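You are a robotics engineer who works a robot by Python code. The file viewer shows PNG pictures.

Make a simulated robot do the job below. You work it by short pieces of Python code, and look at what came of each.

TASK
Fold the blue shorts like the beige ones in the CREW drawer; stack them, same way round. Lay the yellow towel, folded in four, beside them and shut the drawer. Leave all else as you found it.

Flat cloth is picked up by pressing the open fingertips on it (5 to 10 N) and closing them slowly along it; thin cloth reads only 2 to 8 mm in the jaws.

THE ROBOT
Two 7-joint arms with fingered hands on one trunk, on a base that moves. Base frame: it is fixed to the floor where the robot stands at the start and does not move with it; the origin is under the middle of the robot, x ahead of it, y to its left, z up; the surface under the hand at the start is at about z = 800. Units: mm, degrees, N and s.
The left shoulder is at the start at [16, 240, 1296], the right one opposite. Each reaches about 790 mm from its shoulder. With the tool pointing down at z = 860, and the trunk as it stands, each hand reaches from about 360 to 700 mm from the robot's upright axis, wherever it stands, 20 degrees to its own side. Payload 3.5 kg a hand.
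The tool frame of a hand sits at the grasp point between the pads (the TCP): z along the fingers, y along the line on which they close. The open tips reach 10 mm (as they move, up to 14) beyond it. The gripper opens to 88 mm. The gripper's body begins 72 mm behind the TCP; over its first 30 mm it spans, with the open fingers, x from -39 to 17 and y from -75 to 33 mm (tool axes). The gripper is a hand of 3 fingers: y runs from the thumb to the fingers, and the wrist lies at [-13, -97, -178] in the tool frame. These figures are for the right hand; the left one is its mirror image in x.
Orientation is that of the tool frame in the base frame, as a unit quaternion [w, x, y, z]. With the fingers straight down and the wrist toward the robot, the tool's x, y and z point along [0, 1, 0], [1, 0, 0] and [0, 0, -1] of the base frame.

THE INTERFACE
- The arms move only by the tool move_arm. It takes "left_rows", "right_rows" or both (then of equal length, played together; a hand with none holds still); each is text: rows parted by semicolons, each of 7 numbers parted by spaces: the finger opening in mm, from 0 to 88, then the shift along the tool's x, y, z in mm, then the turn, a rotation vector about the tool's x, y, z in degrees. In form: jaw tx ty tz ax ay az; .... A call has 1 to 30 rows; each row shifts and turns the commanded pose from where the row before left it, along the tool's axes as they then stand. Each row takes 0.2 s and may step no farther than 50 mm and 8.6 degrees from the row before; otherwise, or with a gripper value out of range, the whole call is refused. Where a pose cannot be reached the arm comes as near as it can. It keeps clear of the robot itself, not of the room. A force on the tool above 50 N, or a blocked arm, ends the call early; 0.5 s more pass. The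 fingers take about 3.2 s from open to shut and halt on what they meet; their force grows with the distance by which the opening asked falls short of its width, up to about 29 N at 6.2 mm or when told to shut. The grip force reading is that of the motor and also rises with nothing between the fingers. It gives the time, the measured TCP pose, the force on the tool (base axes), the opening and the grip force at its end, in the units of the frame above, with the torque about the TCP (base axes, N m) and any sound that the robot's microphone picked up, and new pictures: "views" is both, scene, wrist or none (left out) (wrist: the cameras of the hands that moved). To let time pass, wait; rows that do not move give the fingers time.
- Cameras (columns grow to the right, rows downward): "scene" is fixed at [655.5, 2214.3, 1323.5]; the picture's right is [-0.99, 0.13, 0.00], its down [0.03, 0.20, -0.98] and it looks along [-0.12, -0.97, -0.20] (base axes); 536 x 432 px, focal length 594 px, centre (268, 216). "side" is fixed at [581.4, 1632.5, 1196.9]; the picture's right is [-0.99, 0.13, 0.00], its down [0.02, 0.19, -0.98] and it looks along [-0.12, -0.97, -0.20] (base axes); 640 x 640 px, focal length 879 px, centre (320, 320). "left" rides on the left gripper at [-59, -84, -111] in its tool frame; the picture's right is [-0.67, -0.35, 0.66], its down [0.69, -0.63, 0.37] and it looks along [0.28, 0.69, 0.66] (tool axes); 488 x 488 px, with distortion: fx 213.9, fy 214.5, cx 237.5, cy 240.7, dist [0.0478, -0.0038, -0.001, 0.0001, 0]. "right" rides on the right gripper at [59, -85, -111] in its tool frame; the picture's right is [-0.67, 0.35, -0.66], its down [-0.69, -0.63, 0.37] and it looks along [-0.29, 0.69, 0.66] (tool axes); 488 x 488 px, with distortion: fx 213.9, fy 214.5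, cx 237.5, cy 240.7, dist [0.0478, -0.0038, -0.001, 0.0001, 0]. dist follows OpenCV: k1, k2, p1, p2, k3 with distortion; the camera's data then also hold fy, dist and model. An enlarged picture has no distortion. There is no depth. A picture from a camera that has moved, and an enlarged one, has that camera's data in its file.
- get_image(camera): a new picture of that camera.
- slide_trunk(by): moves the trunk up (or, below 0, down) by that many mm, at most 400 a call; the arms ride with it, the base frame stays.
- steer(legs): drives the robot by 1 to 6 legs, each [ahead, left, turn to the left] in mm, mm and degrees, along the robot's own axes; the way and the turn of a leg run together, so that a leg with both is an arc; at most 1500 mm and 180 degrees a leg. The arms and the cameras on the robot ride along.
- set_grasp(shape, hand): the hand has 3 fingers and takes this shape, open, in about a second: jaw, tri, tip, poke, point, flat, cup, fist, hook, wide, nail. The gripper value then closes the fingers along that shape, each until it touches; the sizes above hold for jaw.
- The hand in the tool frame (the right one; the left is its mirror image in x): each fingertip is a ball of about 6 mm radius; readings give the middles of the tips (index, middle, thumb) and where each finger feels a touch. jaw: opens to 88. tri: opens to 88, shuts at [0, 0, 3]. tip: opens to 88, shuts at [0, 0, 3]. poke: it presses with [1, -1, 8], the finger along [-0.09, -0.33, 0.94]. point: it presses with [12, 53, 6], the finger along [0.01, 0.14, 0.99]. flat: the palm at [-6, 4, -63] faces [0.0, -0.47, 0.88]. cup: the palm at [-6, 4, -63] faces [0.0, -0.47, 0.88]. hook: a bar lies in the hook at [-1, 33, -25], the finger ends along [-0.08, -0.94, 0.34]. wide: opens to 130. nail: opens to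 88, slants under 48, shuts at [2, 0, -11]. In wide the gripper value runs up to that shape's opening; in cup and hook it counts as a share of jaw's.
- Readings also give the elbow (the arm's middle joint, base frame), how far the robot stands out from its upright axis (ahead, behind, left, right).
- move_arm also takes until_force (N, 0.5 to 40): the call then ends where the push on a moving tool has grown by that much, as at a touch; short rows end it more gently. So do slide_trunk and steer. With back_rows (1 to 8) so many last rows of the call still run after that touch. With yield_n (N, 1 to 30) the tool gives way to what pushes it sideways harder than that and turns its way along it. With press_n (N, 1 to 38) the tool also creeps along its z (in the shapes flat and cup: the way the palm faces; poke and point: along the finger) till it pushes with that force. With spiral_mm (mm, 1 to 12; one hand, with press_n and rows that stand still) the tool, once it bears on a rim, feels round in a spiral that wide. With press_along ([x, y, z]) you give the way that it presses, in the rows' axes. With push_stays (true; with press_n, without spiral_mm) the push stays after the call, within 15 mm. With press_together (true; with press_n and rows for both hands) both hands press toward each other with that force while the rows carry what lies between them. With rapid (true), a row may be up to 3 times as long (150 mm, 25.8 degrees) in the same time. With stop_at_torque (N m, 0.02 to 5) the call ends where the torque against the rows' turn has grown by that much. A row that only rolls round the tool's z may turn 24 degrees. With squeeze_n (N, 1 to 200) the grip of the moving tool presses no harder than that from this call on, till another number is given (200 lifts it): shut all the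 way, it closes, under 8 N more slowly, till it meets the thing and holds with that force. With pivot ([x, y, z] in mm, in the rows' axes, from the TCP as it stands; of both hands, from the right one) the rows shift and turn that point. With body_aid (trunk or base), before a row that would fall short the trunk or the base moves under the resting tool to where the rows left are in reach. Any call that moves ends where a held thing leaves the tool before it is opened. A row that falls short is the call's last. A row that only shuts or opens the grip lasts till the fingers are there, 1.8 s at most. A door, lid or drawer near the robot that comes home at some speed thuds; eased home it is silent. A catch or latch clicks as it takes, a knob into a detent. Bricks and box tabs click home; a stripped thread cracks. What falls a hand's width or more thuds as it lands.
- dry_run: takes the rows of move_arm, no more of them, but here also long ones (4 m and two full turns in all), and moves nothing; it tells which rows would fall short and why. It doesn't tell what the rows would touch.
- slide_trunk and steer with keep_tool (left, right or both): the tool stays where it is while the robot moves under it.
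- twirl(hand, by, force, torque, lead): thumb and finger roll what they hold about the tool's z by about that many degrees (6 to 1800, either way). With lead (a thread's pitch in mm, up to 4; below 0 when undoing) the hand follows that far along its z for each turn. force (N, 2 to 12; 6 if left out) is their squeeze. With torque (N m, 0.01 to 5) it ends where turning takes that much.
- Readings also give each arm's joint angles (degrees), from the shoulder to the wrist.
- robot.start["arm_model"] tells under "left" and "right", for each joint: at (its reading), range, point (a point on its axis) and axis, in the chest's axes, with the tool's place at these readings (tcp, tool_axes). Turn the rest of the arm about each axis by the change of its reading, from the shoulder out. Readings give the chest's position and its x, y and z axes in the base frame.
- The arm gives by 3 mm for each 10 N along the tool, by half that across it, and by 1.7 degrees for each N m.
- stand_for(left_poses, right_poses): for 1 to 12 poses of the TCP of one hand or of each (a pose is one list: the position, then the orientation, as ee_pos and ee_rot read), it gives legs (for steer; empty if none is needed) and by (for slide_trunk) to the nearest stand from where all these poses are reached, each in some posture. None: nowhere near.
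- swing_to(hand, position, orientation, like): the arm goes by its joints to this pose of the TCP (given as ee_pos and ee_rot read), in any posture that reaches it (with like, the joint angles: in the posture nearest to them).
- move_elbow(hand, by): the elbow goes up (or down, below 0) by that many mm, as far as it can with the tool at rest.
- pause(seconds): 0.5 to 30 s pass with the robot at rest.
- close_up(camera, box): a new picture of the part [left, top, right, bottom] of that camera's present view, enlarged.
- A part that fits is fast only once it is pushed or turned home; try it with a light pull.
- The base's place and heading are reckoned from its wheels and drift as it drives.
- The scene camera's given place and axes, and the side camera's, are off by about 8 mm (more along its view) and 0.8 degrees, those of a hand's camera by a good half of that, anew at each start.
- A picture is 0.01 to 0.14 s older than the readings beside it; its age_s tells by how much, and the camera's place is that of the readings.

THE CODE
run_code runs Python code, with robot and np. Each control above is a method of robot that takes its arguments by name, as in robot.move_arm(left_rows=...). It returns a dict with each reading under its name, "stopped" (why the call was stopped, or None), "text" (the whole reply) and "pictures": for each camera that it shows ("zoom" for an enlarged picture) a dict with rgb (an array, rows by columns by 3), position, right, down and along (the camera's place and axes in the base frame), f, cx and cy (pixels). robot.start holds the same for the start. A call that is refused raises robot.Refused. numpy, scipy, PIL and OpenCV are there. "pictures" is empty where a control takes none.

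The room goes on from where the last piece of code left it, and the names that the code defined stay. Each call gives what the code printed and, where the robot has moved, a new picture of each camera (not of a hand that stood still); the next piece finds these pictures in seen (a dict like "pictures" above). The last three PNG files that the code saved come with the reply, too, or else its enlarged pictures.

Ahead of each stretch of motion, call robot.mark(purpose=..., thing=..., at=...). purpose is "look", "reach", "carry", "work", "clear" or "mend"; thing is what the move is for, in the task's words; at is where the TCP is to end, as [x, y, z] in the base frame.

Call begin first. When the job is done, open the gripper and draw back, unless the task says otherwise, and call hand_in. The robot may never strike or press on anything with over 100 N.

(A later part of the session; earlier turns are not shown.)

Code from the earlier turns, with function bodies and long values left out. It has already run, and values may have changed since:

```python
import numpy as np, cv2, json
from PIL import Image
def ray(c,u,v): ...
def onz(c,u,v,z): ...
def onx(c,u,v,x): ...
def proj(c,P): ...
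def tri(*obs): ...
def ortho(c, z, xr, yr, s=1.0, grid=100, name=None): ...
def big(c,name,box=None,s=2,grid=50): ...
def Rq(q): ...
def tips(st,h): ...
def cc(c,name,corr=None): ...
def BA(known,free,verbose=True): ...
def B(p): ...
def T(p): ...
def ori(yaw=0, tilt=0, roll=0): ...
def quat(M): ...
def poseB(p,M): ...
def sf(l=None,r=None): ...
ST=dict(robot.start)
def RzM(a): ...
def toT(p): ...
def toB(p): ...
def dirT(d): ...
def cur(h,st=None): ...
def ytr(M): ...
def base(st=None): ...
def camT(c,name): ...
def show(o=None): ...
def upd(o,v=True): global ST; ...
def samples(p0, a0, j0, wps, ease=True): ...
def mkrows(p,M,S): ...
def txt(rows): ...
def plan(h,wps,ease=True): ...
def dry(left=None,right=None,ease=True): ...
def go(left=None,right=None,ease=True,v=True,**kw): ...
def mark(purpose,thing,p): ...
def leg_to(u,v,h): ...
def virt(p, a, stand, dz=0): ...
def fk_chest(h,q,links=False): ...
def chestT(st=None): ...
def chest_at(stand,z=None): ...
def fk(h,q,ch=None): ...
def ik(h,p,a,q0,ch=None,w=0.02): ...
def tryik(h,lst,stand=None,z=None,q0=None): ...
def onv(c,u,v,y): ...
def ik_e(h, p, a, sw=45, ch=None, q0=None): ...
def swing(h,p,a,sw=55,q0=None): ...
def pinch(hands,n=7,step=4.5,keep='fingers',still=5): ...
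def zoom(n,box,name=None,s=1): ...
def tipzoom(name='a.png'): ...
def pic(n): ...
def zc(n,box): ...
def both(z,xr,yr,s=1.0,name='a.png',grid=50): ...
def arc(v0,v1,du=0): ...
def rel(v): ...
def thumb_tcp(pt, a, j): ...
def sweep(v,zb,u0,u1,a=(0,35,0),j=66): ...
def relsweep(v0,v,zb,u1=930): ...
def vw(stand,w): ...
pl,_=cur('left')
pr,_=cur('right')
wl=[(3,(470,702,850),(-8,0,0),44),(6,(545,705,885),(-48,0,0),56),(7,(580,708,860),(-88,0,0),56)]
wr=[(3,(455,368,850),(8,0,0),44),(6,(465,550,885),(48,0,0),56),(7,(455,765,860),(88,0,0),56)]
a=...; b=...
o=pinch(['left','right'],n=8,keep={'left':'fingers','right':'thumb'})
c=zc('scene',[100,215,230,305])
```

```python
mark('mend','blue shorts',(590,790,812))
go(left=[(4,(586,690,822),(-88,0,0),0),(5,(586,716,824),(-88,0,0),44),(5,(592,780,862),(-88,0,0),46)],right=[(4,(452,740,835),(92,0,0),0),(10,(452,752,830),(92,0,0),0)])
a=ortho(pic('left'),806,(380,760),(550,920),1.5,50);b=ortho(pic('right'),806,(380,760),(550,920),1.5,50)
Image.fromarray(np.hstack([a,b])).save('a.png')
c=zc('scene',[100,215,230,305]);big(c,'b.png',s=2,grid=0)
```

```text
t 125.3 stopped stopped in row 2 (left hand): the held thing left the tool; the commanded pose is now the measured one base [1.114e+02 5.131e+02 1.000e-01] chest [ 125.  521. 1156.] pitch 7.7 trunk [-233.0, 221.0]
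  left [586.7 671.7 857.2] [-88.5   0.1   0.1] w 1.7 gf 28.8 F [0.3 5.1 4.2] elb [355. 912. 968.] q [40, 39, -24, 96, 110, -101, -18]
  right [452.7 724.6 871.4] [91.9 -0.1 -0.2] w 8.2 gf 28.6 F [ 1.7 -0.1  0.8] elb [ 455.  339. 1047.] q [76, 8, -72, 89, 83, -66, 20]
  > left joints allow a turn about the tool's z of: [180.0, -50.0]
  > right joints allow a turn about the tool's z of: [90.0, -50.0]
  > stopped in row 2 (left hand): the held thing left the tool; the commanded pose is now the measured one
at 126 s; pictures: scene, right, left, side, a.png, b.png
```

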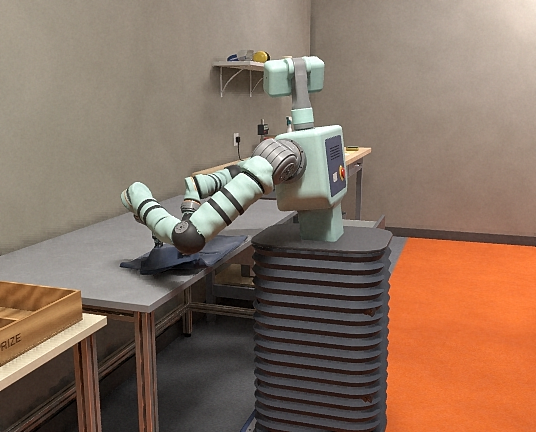

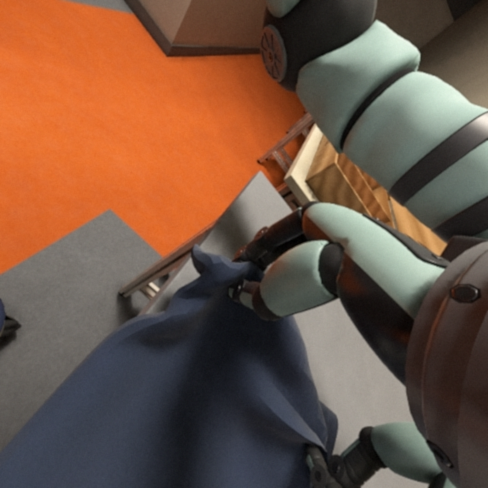

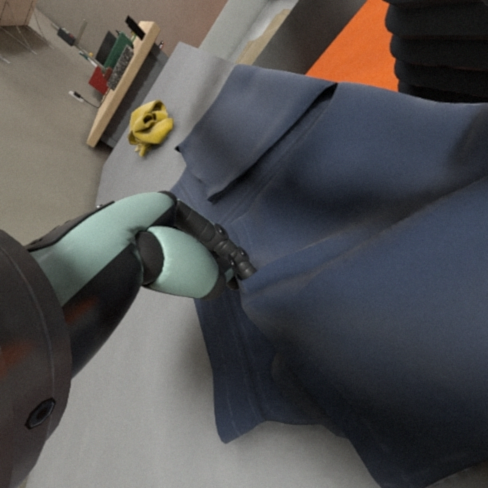

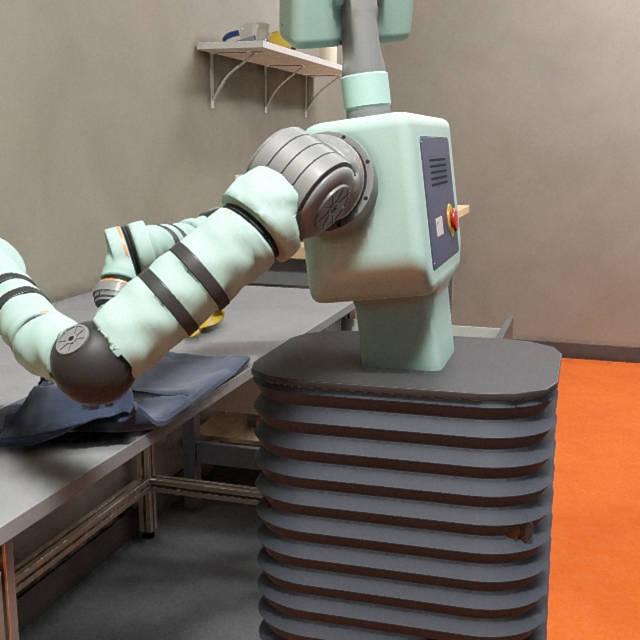

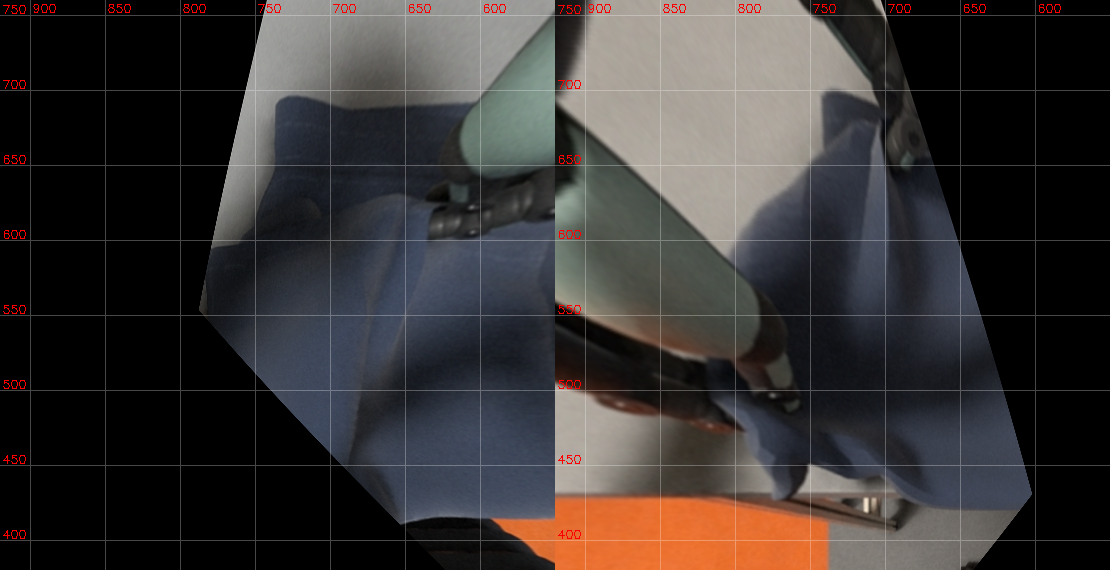

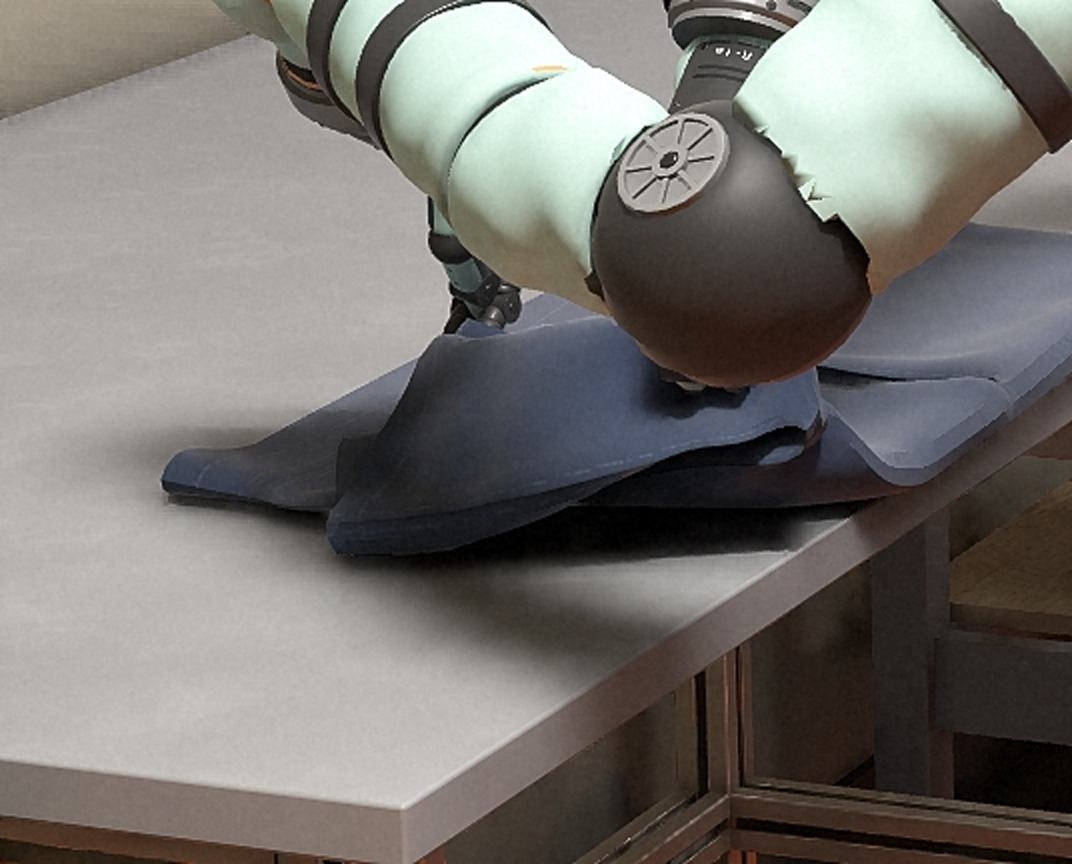

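```python
go(left=[(3,(586,692,824),(-88,0,0),0),(5,(586,718,824),(-88,0,0),44),(5,(592,785,862),(-88,0,0),46)],right=[(3,(452,740,838),(92,0,0),0),(10,(452,752,830),(92,0,0),0)])
a=ortho(pic('left'),806,(380,760),(550,920),1.5,50);b=ortho(pic('right'),806,(380,760),(550,920),1.5,50)
Image.fromarray(np.hstack([a,b])).save('a.png')
c=zc('scene',[100,215,230,305]);big(c,'b.png',s=2,grid=0)
```

```text
t 128.5 stopped None base [1.114e+02 5.131e+02 1.000e-01] chest [ 125.  521. 1157.] pitch 7.6 trunk [-233.0, 221.0]
  left [592.  784.7 862. ] [-87.8   0.3   0.1] w 44.2 gf 0.1 F [2.  5.5 2.6] elb [327. 961. 992.] q [36, 49, -16, 90, 122, -106, -30]
  right [452.1 751.6 830.3] [91.9 -0.1 -0.2] w 8.2 gf 29.0 F [ 2.2 -1.7 -0.9] elb [ 438.  368. 1027.] q [73, 1, -74, 79, 80, -61, 14]
  > left joints allow a turn about the tool's z of: [200.0, -120.0]
  > right joints allow a turn about the tool's z of: [70.0, -50.0]
at 129 s; pictures: scene, right, left, side, a.png, b.png
```

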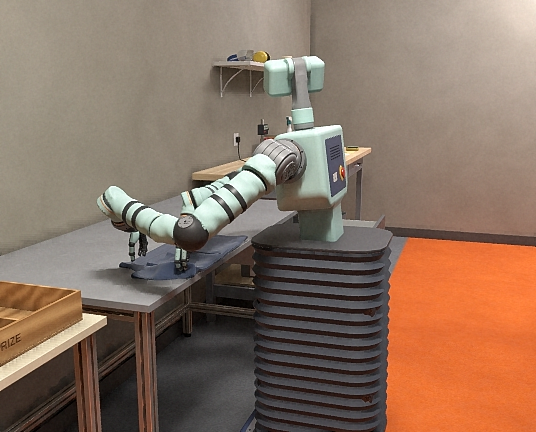

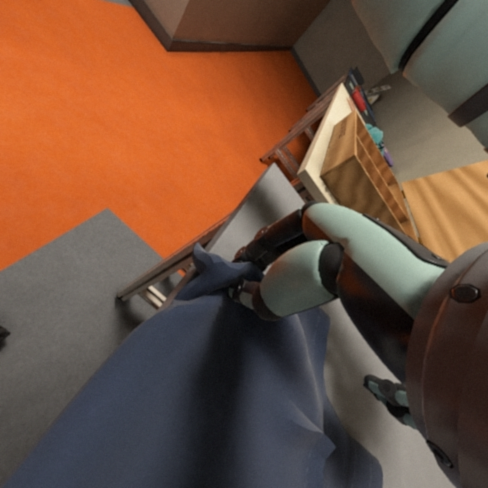

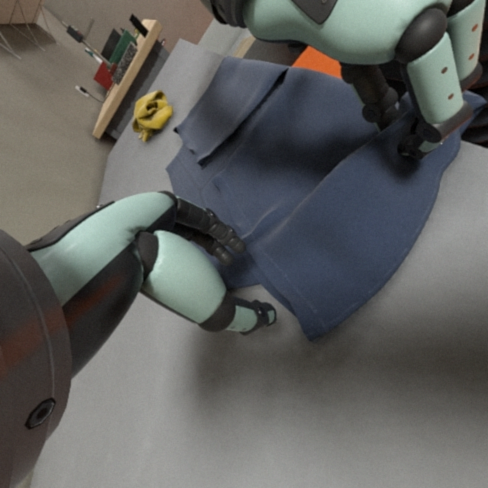

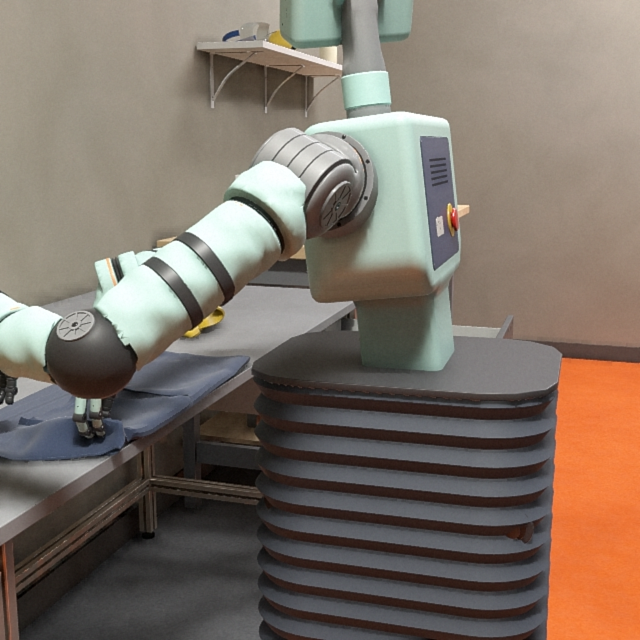

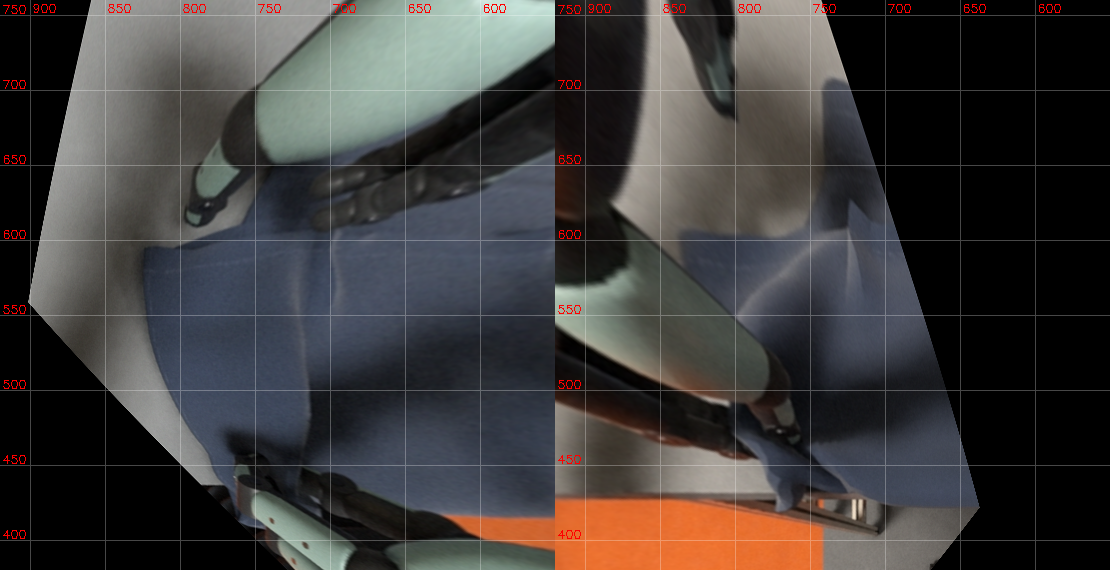

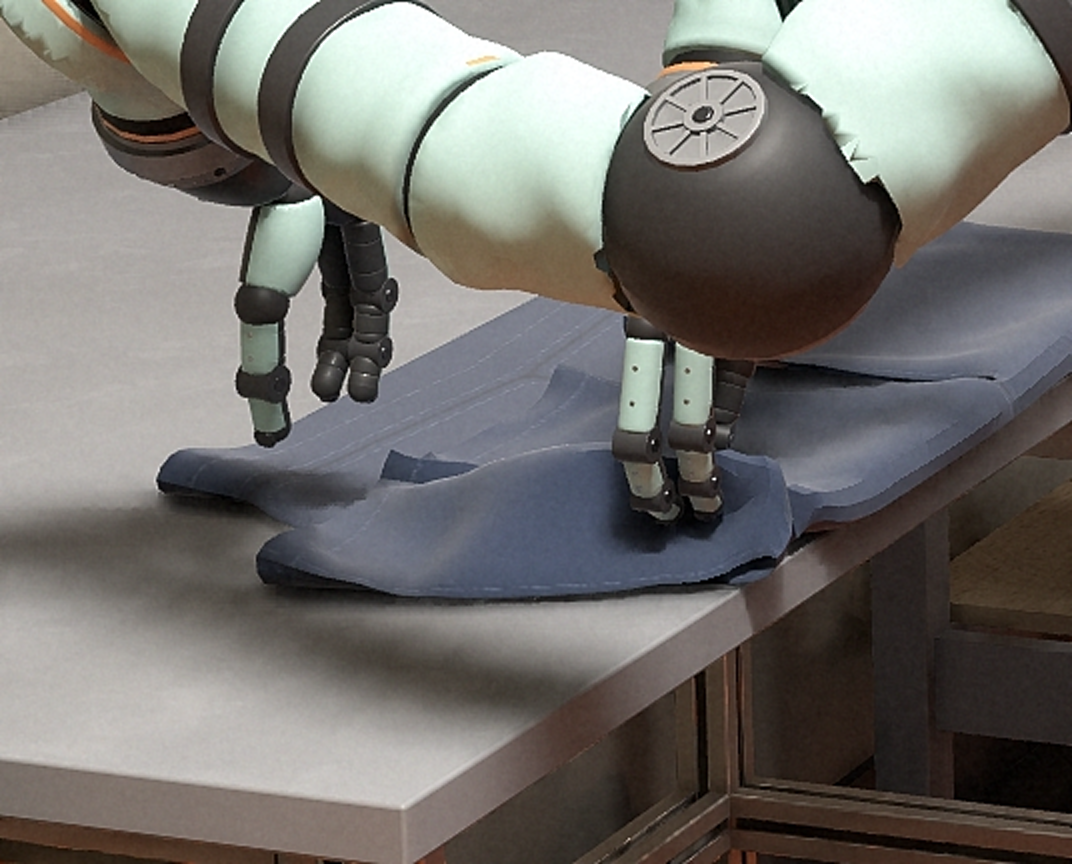

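```python
mark('mend','blue shorts',(576,748,812))
go(left=[(5,(576,778,820),(-88,0,0),62)],v=False)
o=pinch(['left'],n=10,keep='fingers')
print(o['left_fingertips'])
tipzoom('a.png')
mark('work','blue shorts',(468,325,845))
go(left=[(5,(577,730,885),(-88,0,0),0)],right=[(5,(453,718,890),(92,0,0),0)])
c=zc('side',[0,300,240,540]);big(c,'c.png',s=1.5,grid=0)
c=zc('scene',[100,215,230,305]);big(c,'b.png',s=2,grid=0)
```

```text
t 133.5 stopped stopped in row 16 (left hand): the held thing left the tool; the commanded pose is now the measured one base [1.114e+02 5.131e+02 1.000e-01] chest [ 124.  521. 1157.] pitch 7.6 trunk [-233.0, 221.0]
  left [576.2 756.7 811.7] [-87.8  -0.2  -0. ] w 10.9 gf 28.7 F [3.2 5.  4.7] elb [312. 945. 963.] q [31, 44, -18, 91, 113, -100, -33]
  right [452.1 751.7 829.8] [91.9 -0.1 -0.2] w 8.2 gf 28.5 F [1.5 0.7 0.3] elb [ 438.  369. 1027.] q [73, 1, -74, 78, 80, -61, 14]
  > left joints allow a turn about the tool's z of: [180.0, -80.0]
  > stopped in row 16 (left hand): the held thing left the tool; the commanded pose is now the measured one
[[-5.8, 7.5, 1.2], [9.9, 8.4, -0.1], [-1.3, 0.6, -1.3]]
t 135.4 stopped None base [1.114e+02 5.131e+02 1.000e-01] chest [ 125.  521. 1157.] pitch 7.6 trunk [-233.0, 221.0]
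  left [576.9 730.8 884.6] [-87.8  -0.3  -0.1] w 0.0 gf 29.0 F [2.4 4.8 2.1] elb [337. 957. 997.] q [38, 49, -21, 99, 119, -102, -20]
  right [452.9 718.1 890.6] [91.8 -0.1 -0.2] w 8.2 gf 29.5 F [ 2.7 -0.4 -2.3] elb [ 461.  333. 1058.] q [78, 9, -70, 92, 85, -68, 22]
  > left joints allow a turn about the tool's z of: [180.0, -80.0]
  > right joints allow a turn about the tool's z of: [100.0, -70.0]
at 136 s; pictures: scene, right, left, side, a.png, c.png, b.png
```

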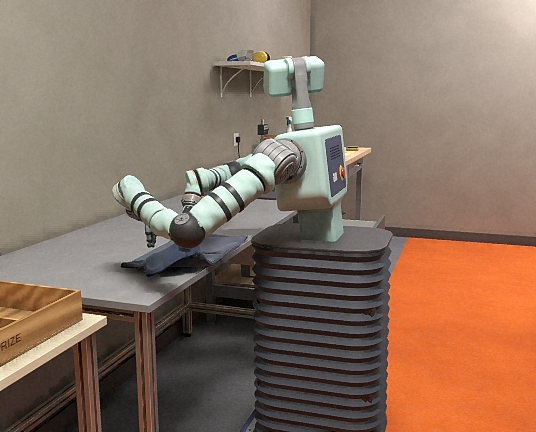

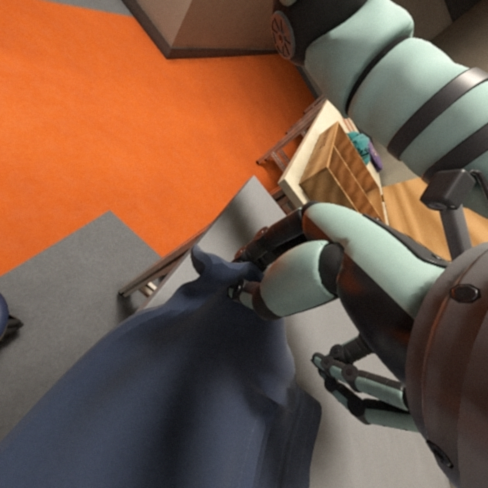

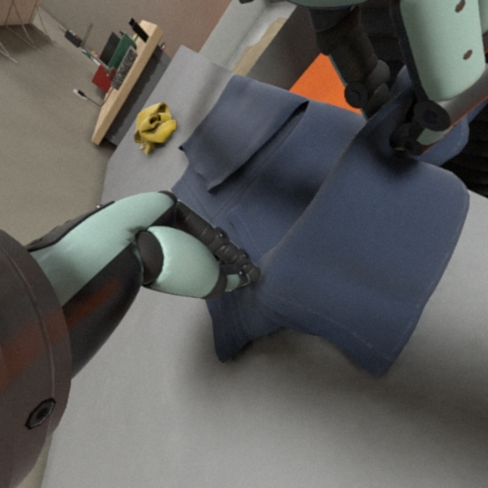

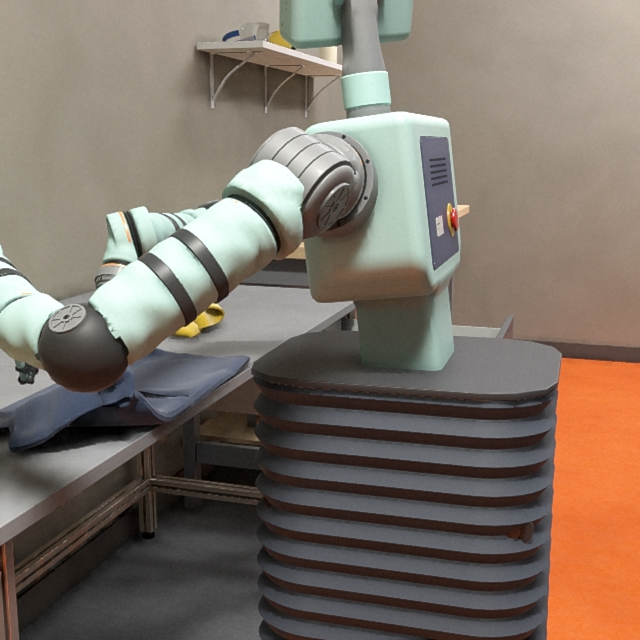

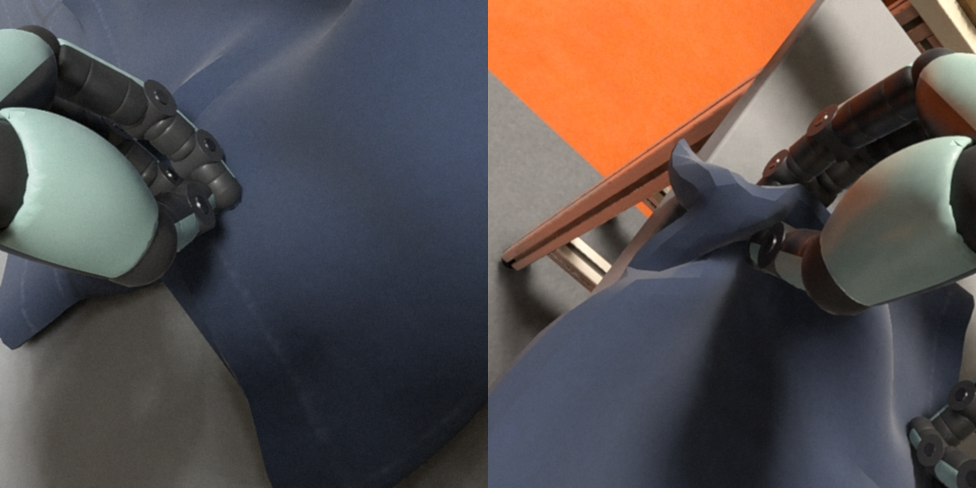

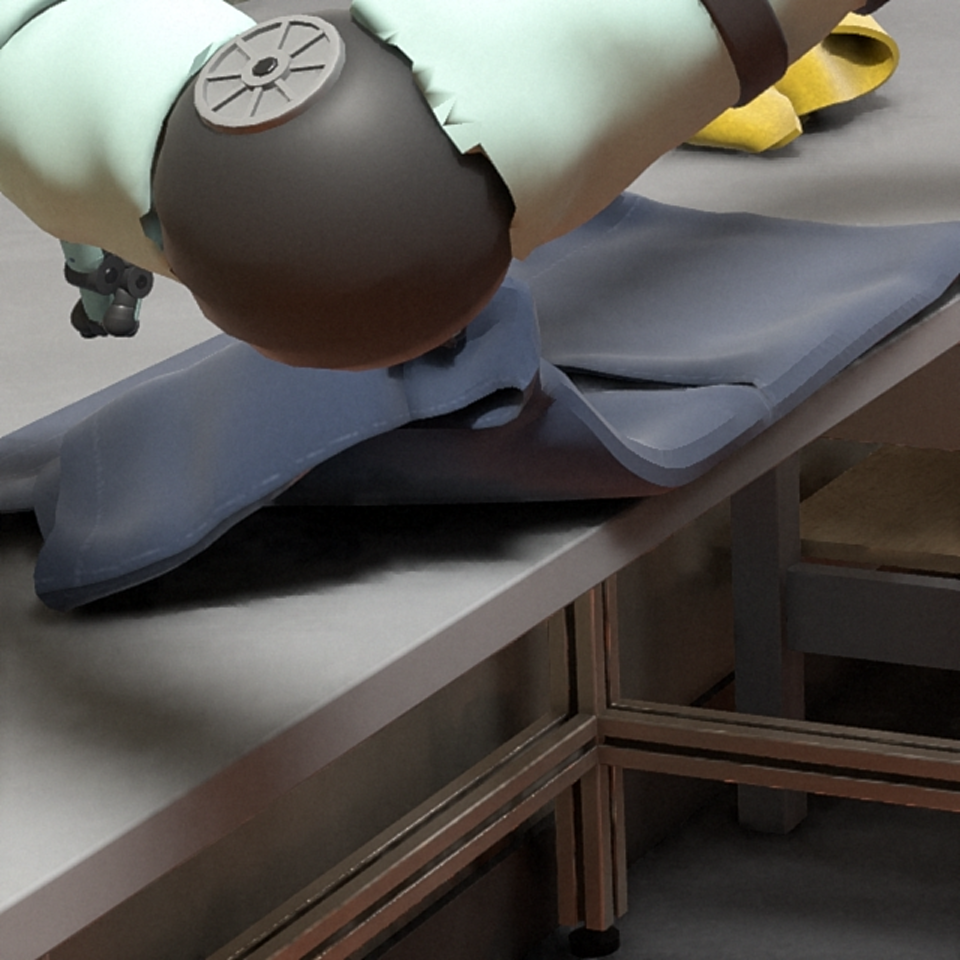

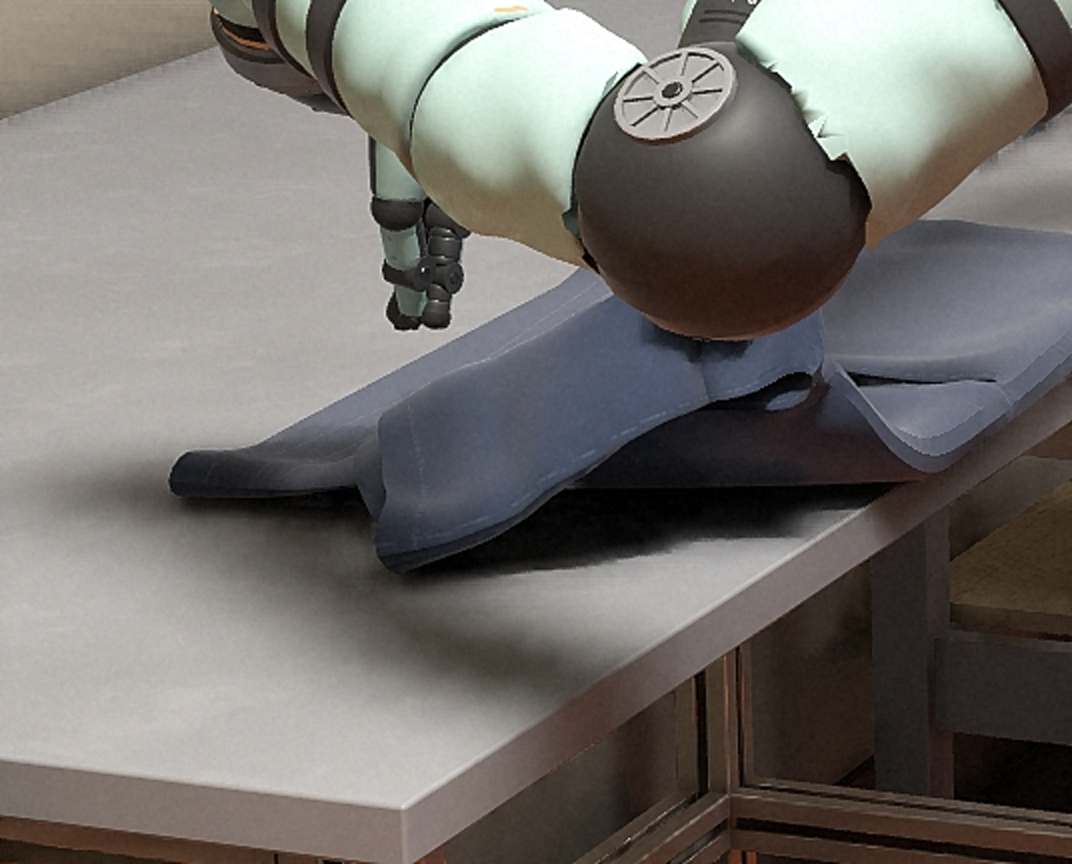

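```python
mark('mend','blue shorts',(576,778,820))
go(left=[(9,(585,785,852),(-88,3.5,0),62)],right=[(9,(453,752,828),(92,0,0),0)])
a=ortho(pic('left'),806,(380,760),(550,920),1.5,50);b=ortho(pic('right'),806,(380,760),(550,920),1.5,50)
Image.fromarray(np.hstack([a,b])).save('a.png')
c=zc('scene',[100,215,230,305]);big(c,'b.png',s=2,grid=0)
print(ST['left_fingertips'])
```

```text
t 139.0 stopped None base [1.114e+02 5.131e+02 1.000e-01] chest [ 125.  521. 1156.] pitch 7.6 trunk [-233.0, 221.0]
  left [585.5 784.4 851.2] [-88.2   4.    0.2] w 59.1 gf 0.1 F [2.4 4.9 3.8] elb [315. 962. 983.] q [33, 48, -15, 89, 123, -104, -34]
  right [452.6 751.9 827.8] [92.2  0.2  0.2] w 8.2 gf 28.7 F [1.5 1.6 1.1] elb [ 437.  368. 1026.] q [73, 1, -74, 78, 81, -61, 12]
  > left joints allow a turn about the tool's z of: [190.0, -120.0]
  > right joints allow a turn about the tool's z of: [70.0, -50.0]
[[-5.1, 36.1, 3.7], [8.6, 35.5, 2.4], [0.1, -37.8, 1.9]]
at 139 s; pictures: scene, right, left, side, a.png, b.png
```

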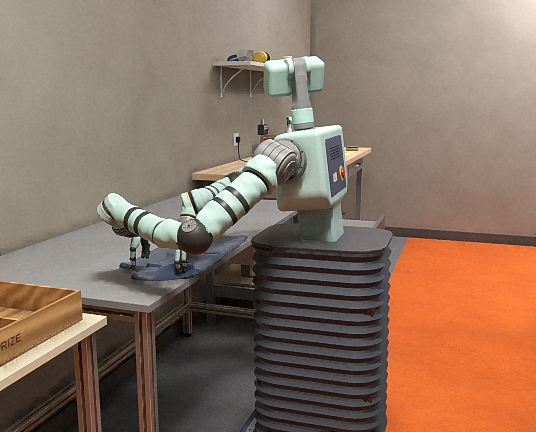

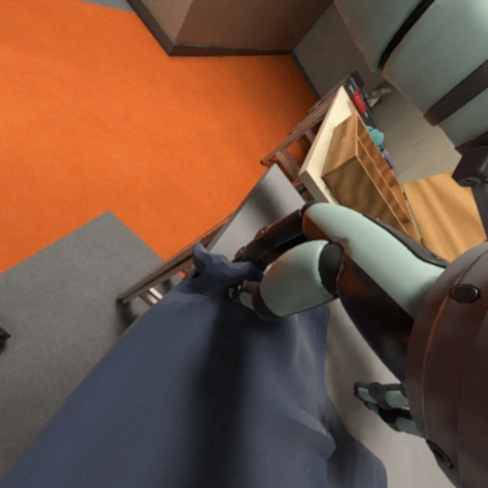

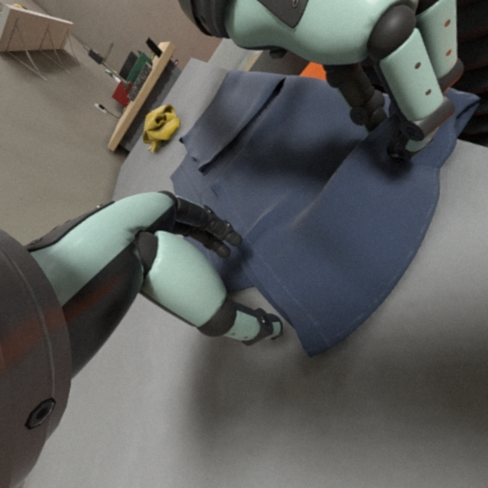

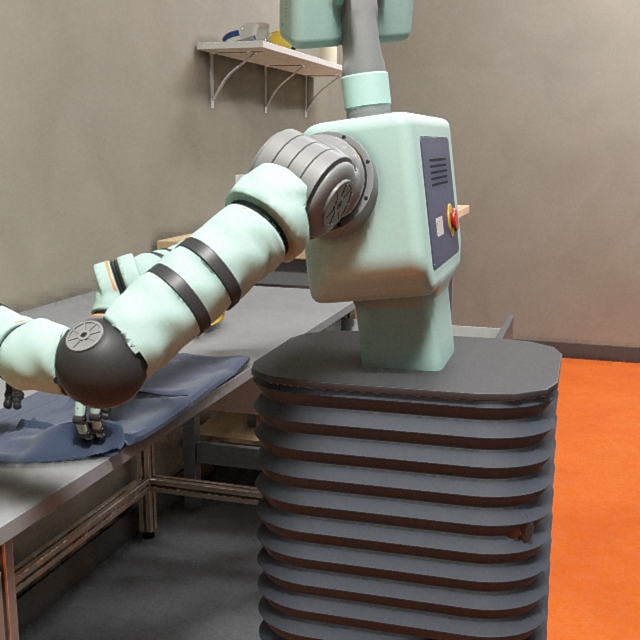

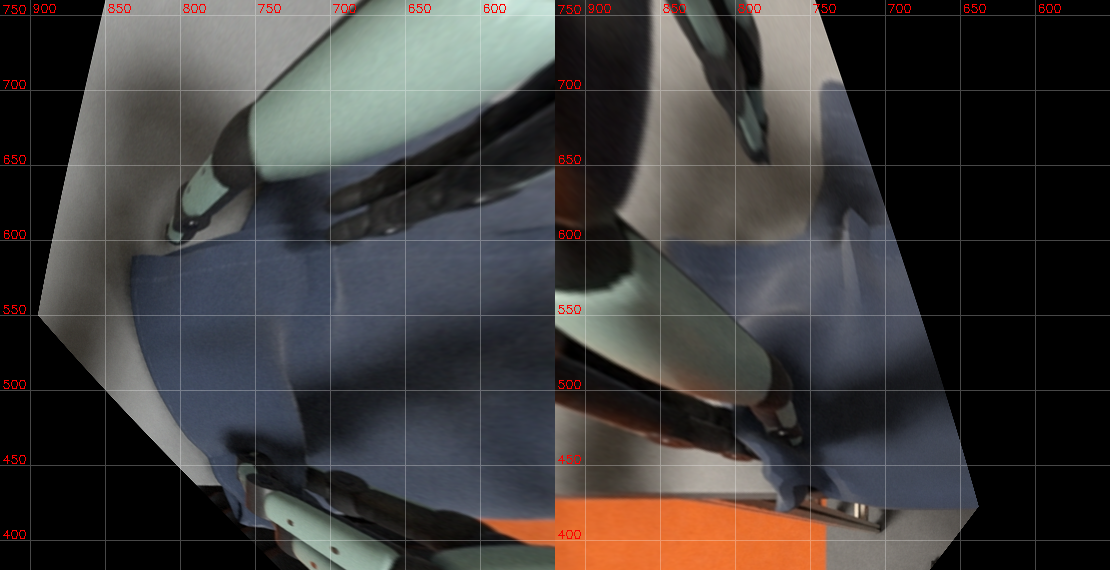

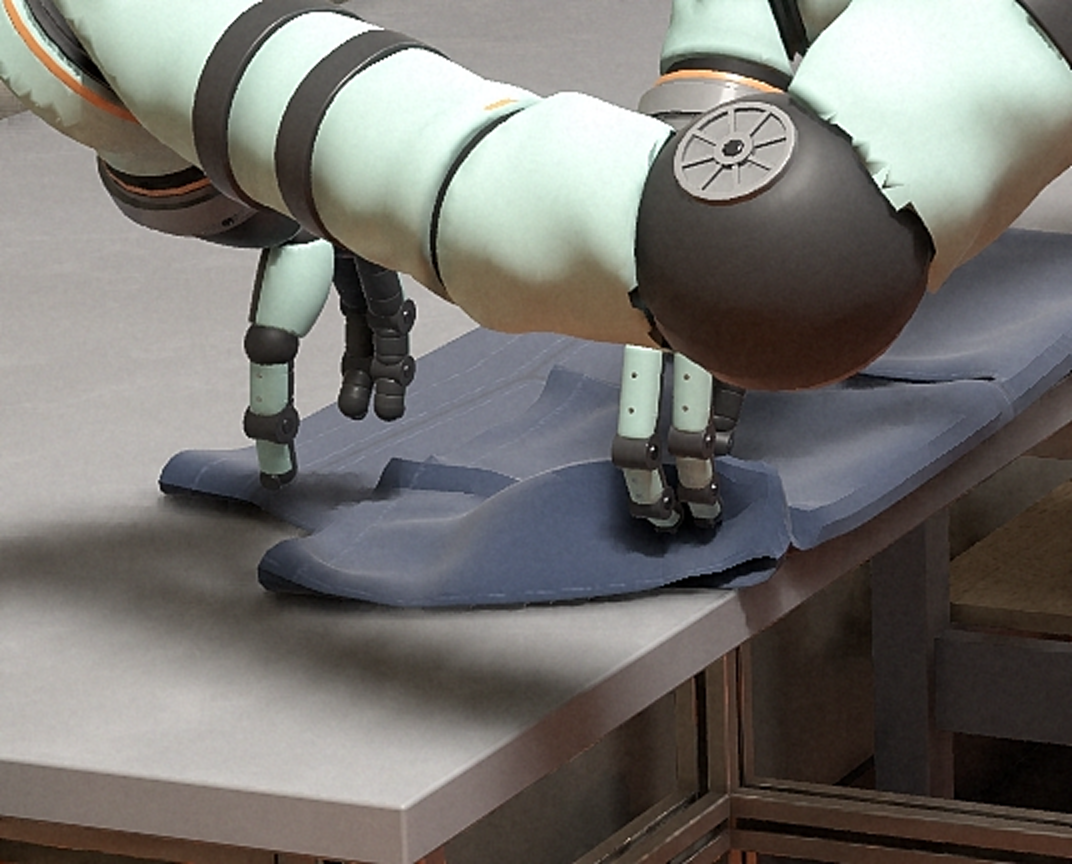

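```python
go(left=[(4,(570,781,819),(-88,5,0),62)],v=False)
o=pinch(['left'],n=10,keep='fingers')
print(o['left_fingertips'])
tipzoom('a.png')
c=zc('scene',[100,215,230,305]);big(c,'b.png',s=2,grid=0)
```

```text
t 144.9 stopped None base [1.114e+02 5.131e+02 1.000e-01] chest [ 124.  521. 1157.] pitch 7.6 trunk [-233.0, 221.0]
  left [571.2 749.6 812.5] [-88.2   4.9  -0.3] w 7.6 gf 28.8 F [ 2.1  8.7 11.5] elb [306. 945. 957.] q [30, 43, -17, 91, 116, -99, -36]
  right [452.5 751.8 827.9] [92.2  0.2  0.3] w 8.2 gf 29.1 F [ 2.8  0.4 -0.6] elb [ 437.  368. 1026.] q [73, 1, -74, 78, 81, -61, 12]
  > left_mean force: [4.6, 7.47, 10.49]
  > right_mean force: [2.49, -0.75, -0.46]
  > left joints allow a turn about the tool's z of: [180.0, -80.0]
[[-4.4, 9.7, 3.1], [10.1, 8.9, 3.4], [-1.6, -3.1, 0.1]]
at 145 s; pictures: scene, left, side, a.png, b.png
```

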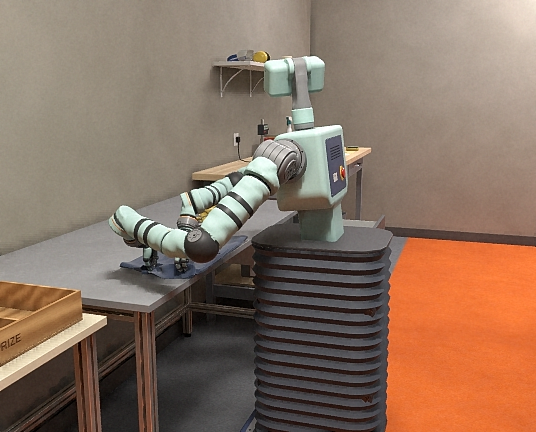

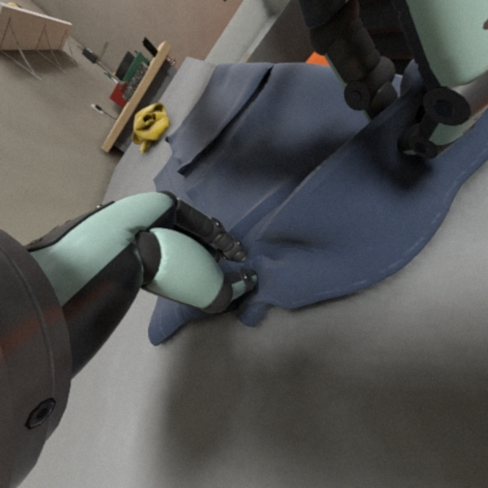

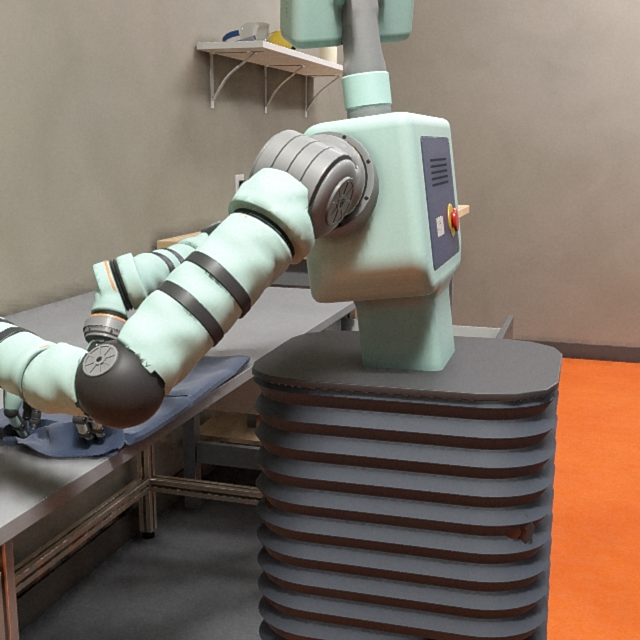

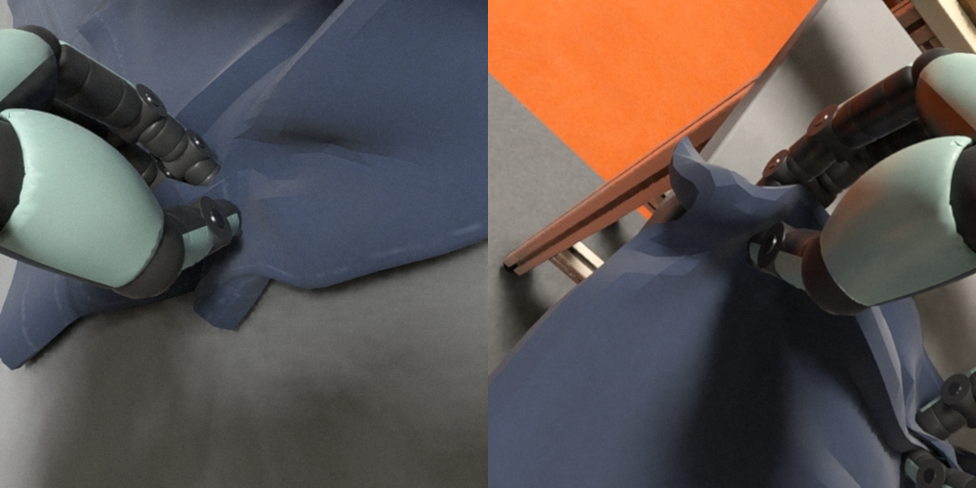

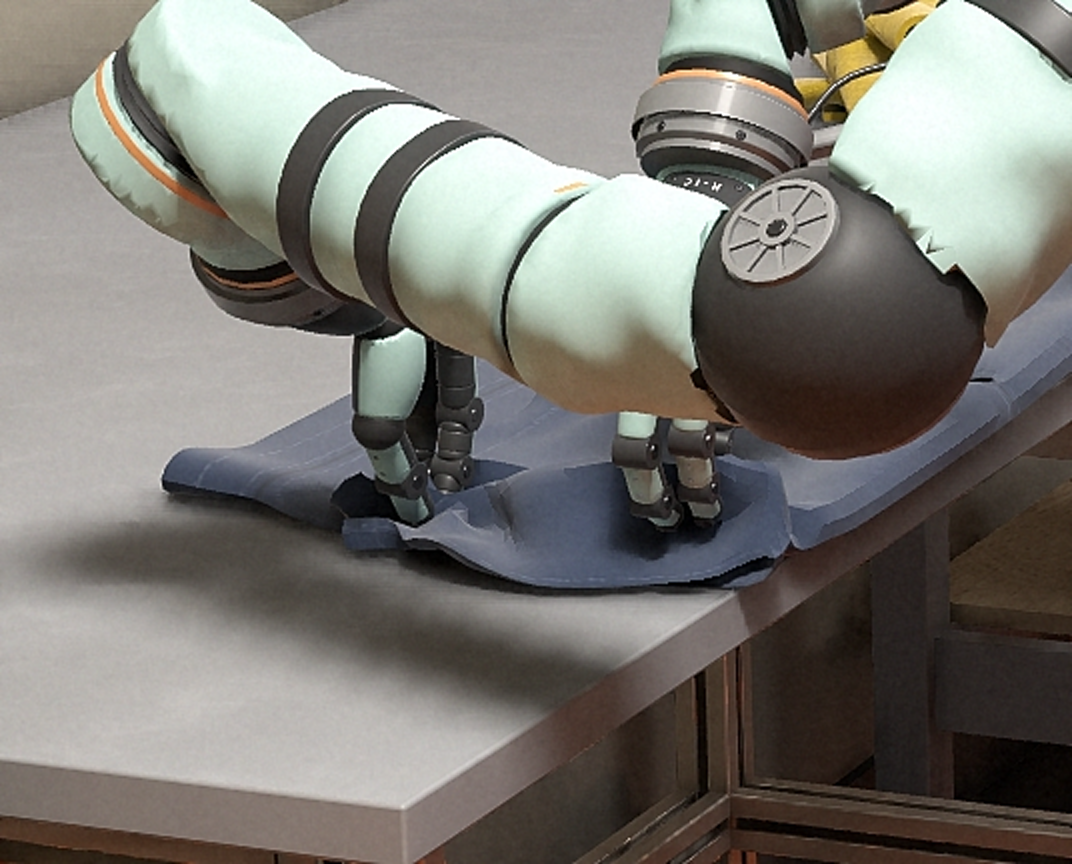

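```python
mark('work','blue shorts',(468,325,845))
go(left=[(6,(572,722,900),(-88,5,0),0)],right=[(6,(453,712,900),(92,0,0),0)])
c=zc('side',[0,280,240,520]);big(c,'c.png',s=1.5,grid=0)
c=zc('scene',[100,205,230,305]);big(c,'b.png',s=2,grid=0)
tipzoom('a.png')
```

```text
t 146.7 stopped None base [1.114e+02 5.131e+02 1.000e-01] chest [ 125.  521. 1156.] pitch 7.7 trunk [-233.0, 221.0]
  left [571.  721.5 897.3] [-87.8   5.1  -0.2] w 5.3 gf 29.4 F [2.1 5.9 1.9] elb [330. 961. 994.] q [37, 49, -19, 101, 122, -99, -22]
  right [453.3 712.  899.9] [92.2 -0.2  0.1] w 8.2 gf 28.7 F [ 2.3  0.9 -0.7] elb [ 464.  328. 1065.] q [79, 11, -70, 93, 87, -69, 22]
  > left joints allow a turn about the tool's z of: [180.0, -80.0]
  > right joints allow a turn about the tool's z of: [100.0, -80.0]
at 147 s; pictures: scene, right, left, side, c.png, b.png, a.png
```

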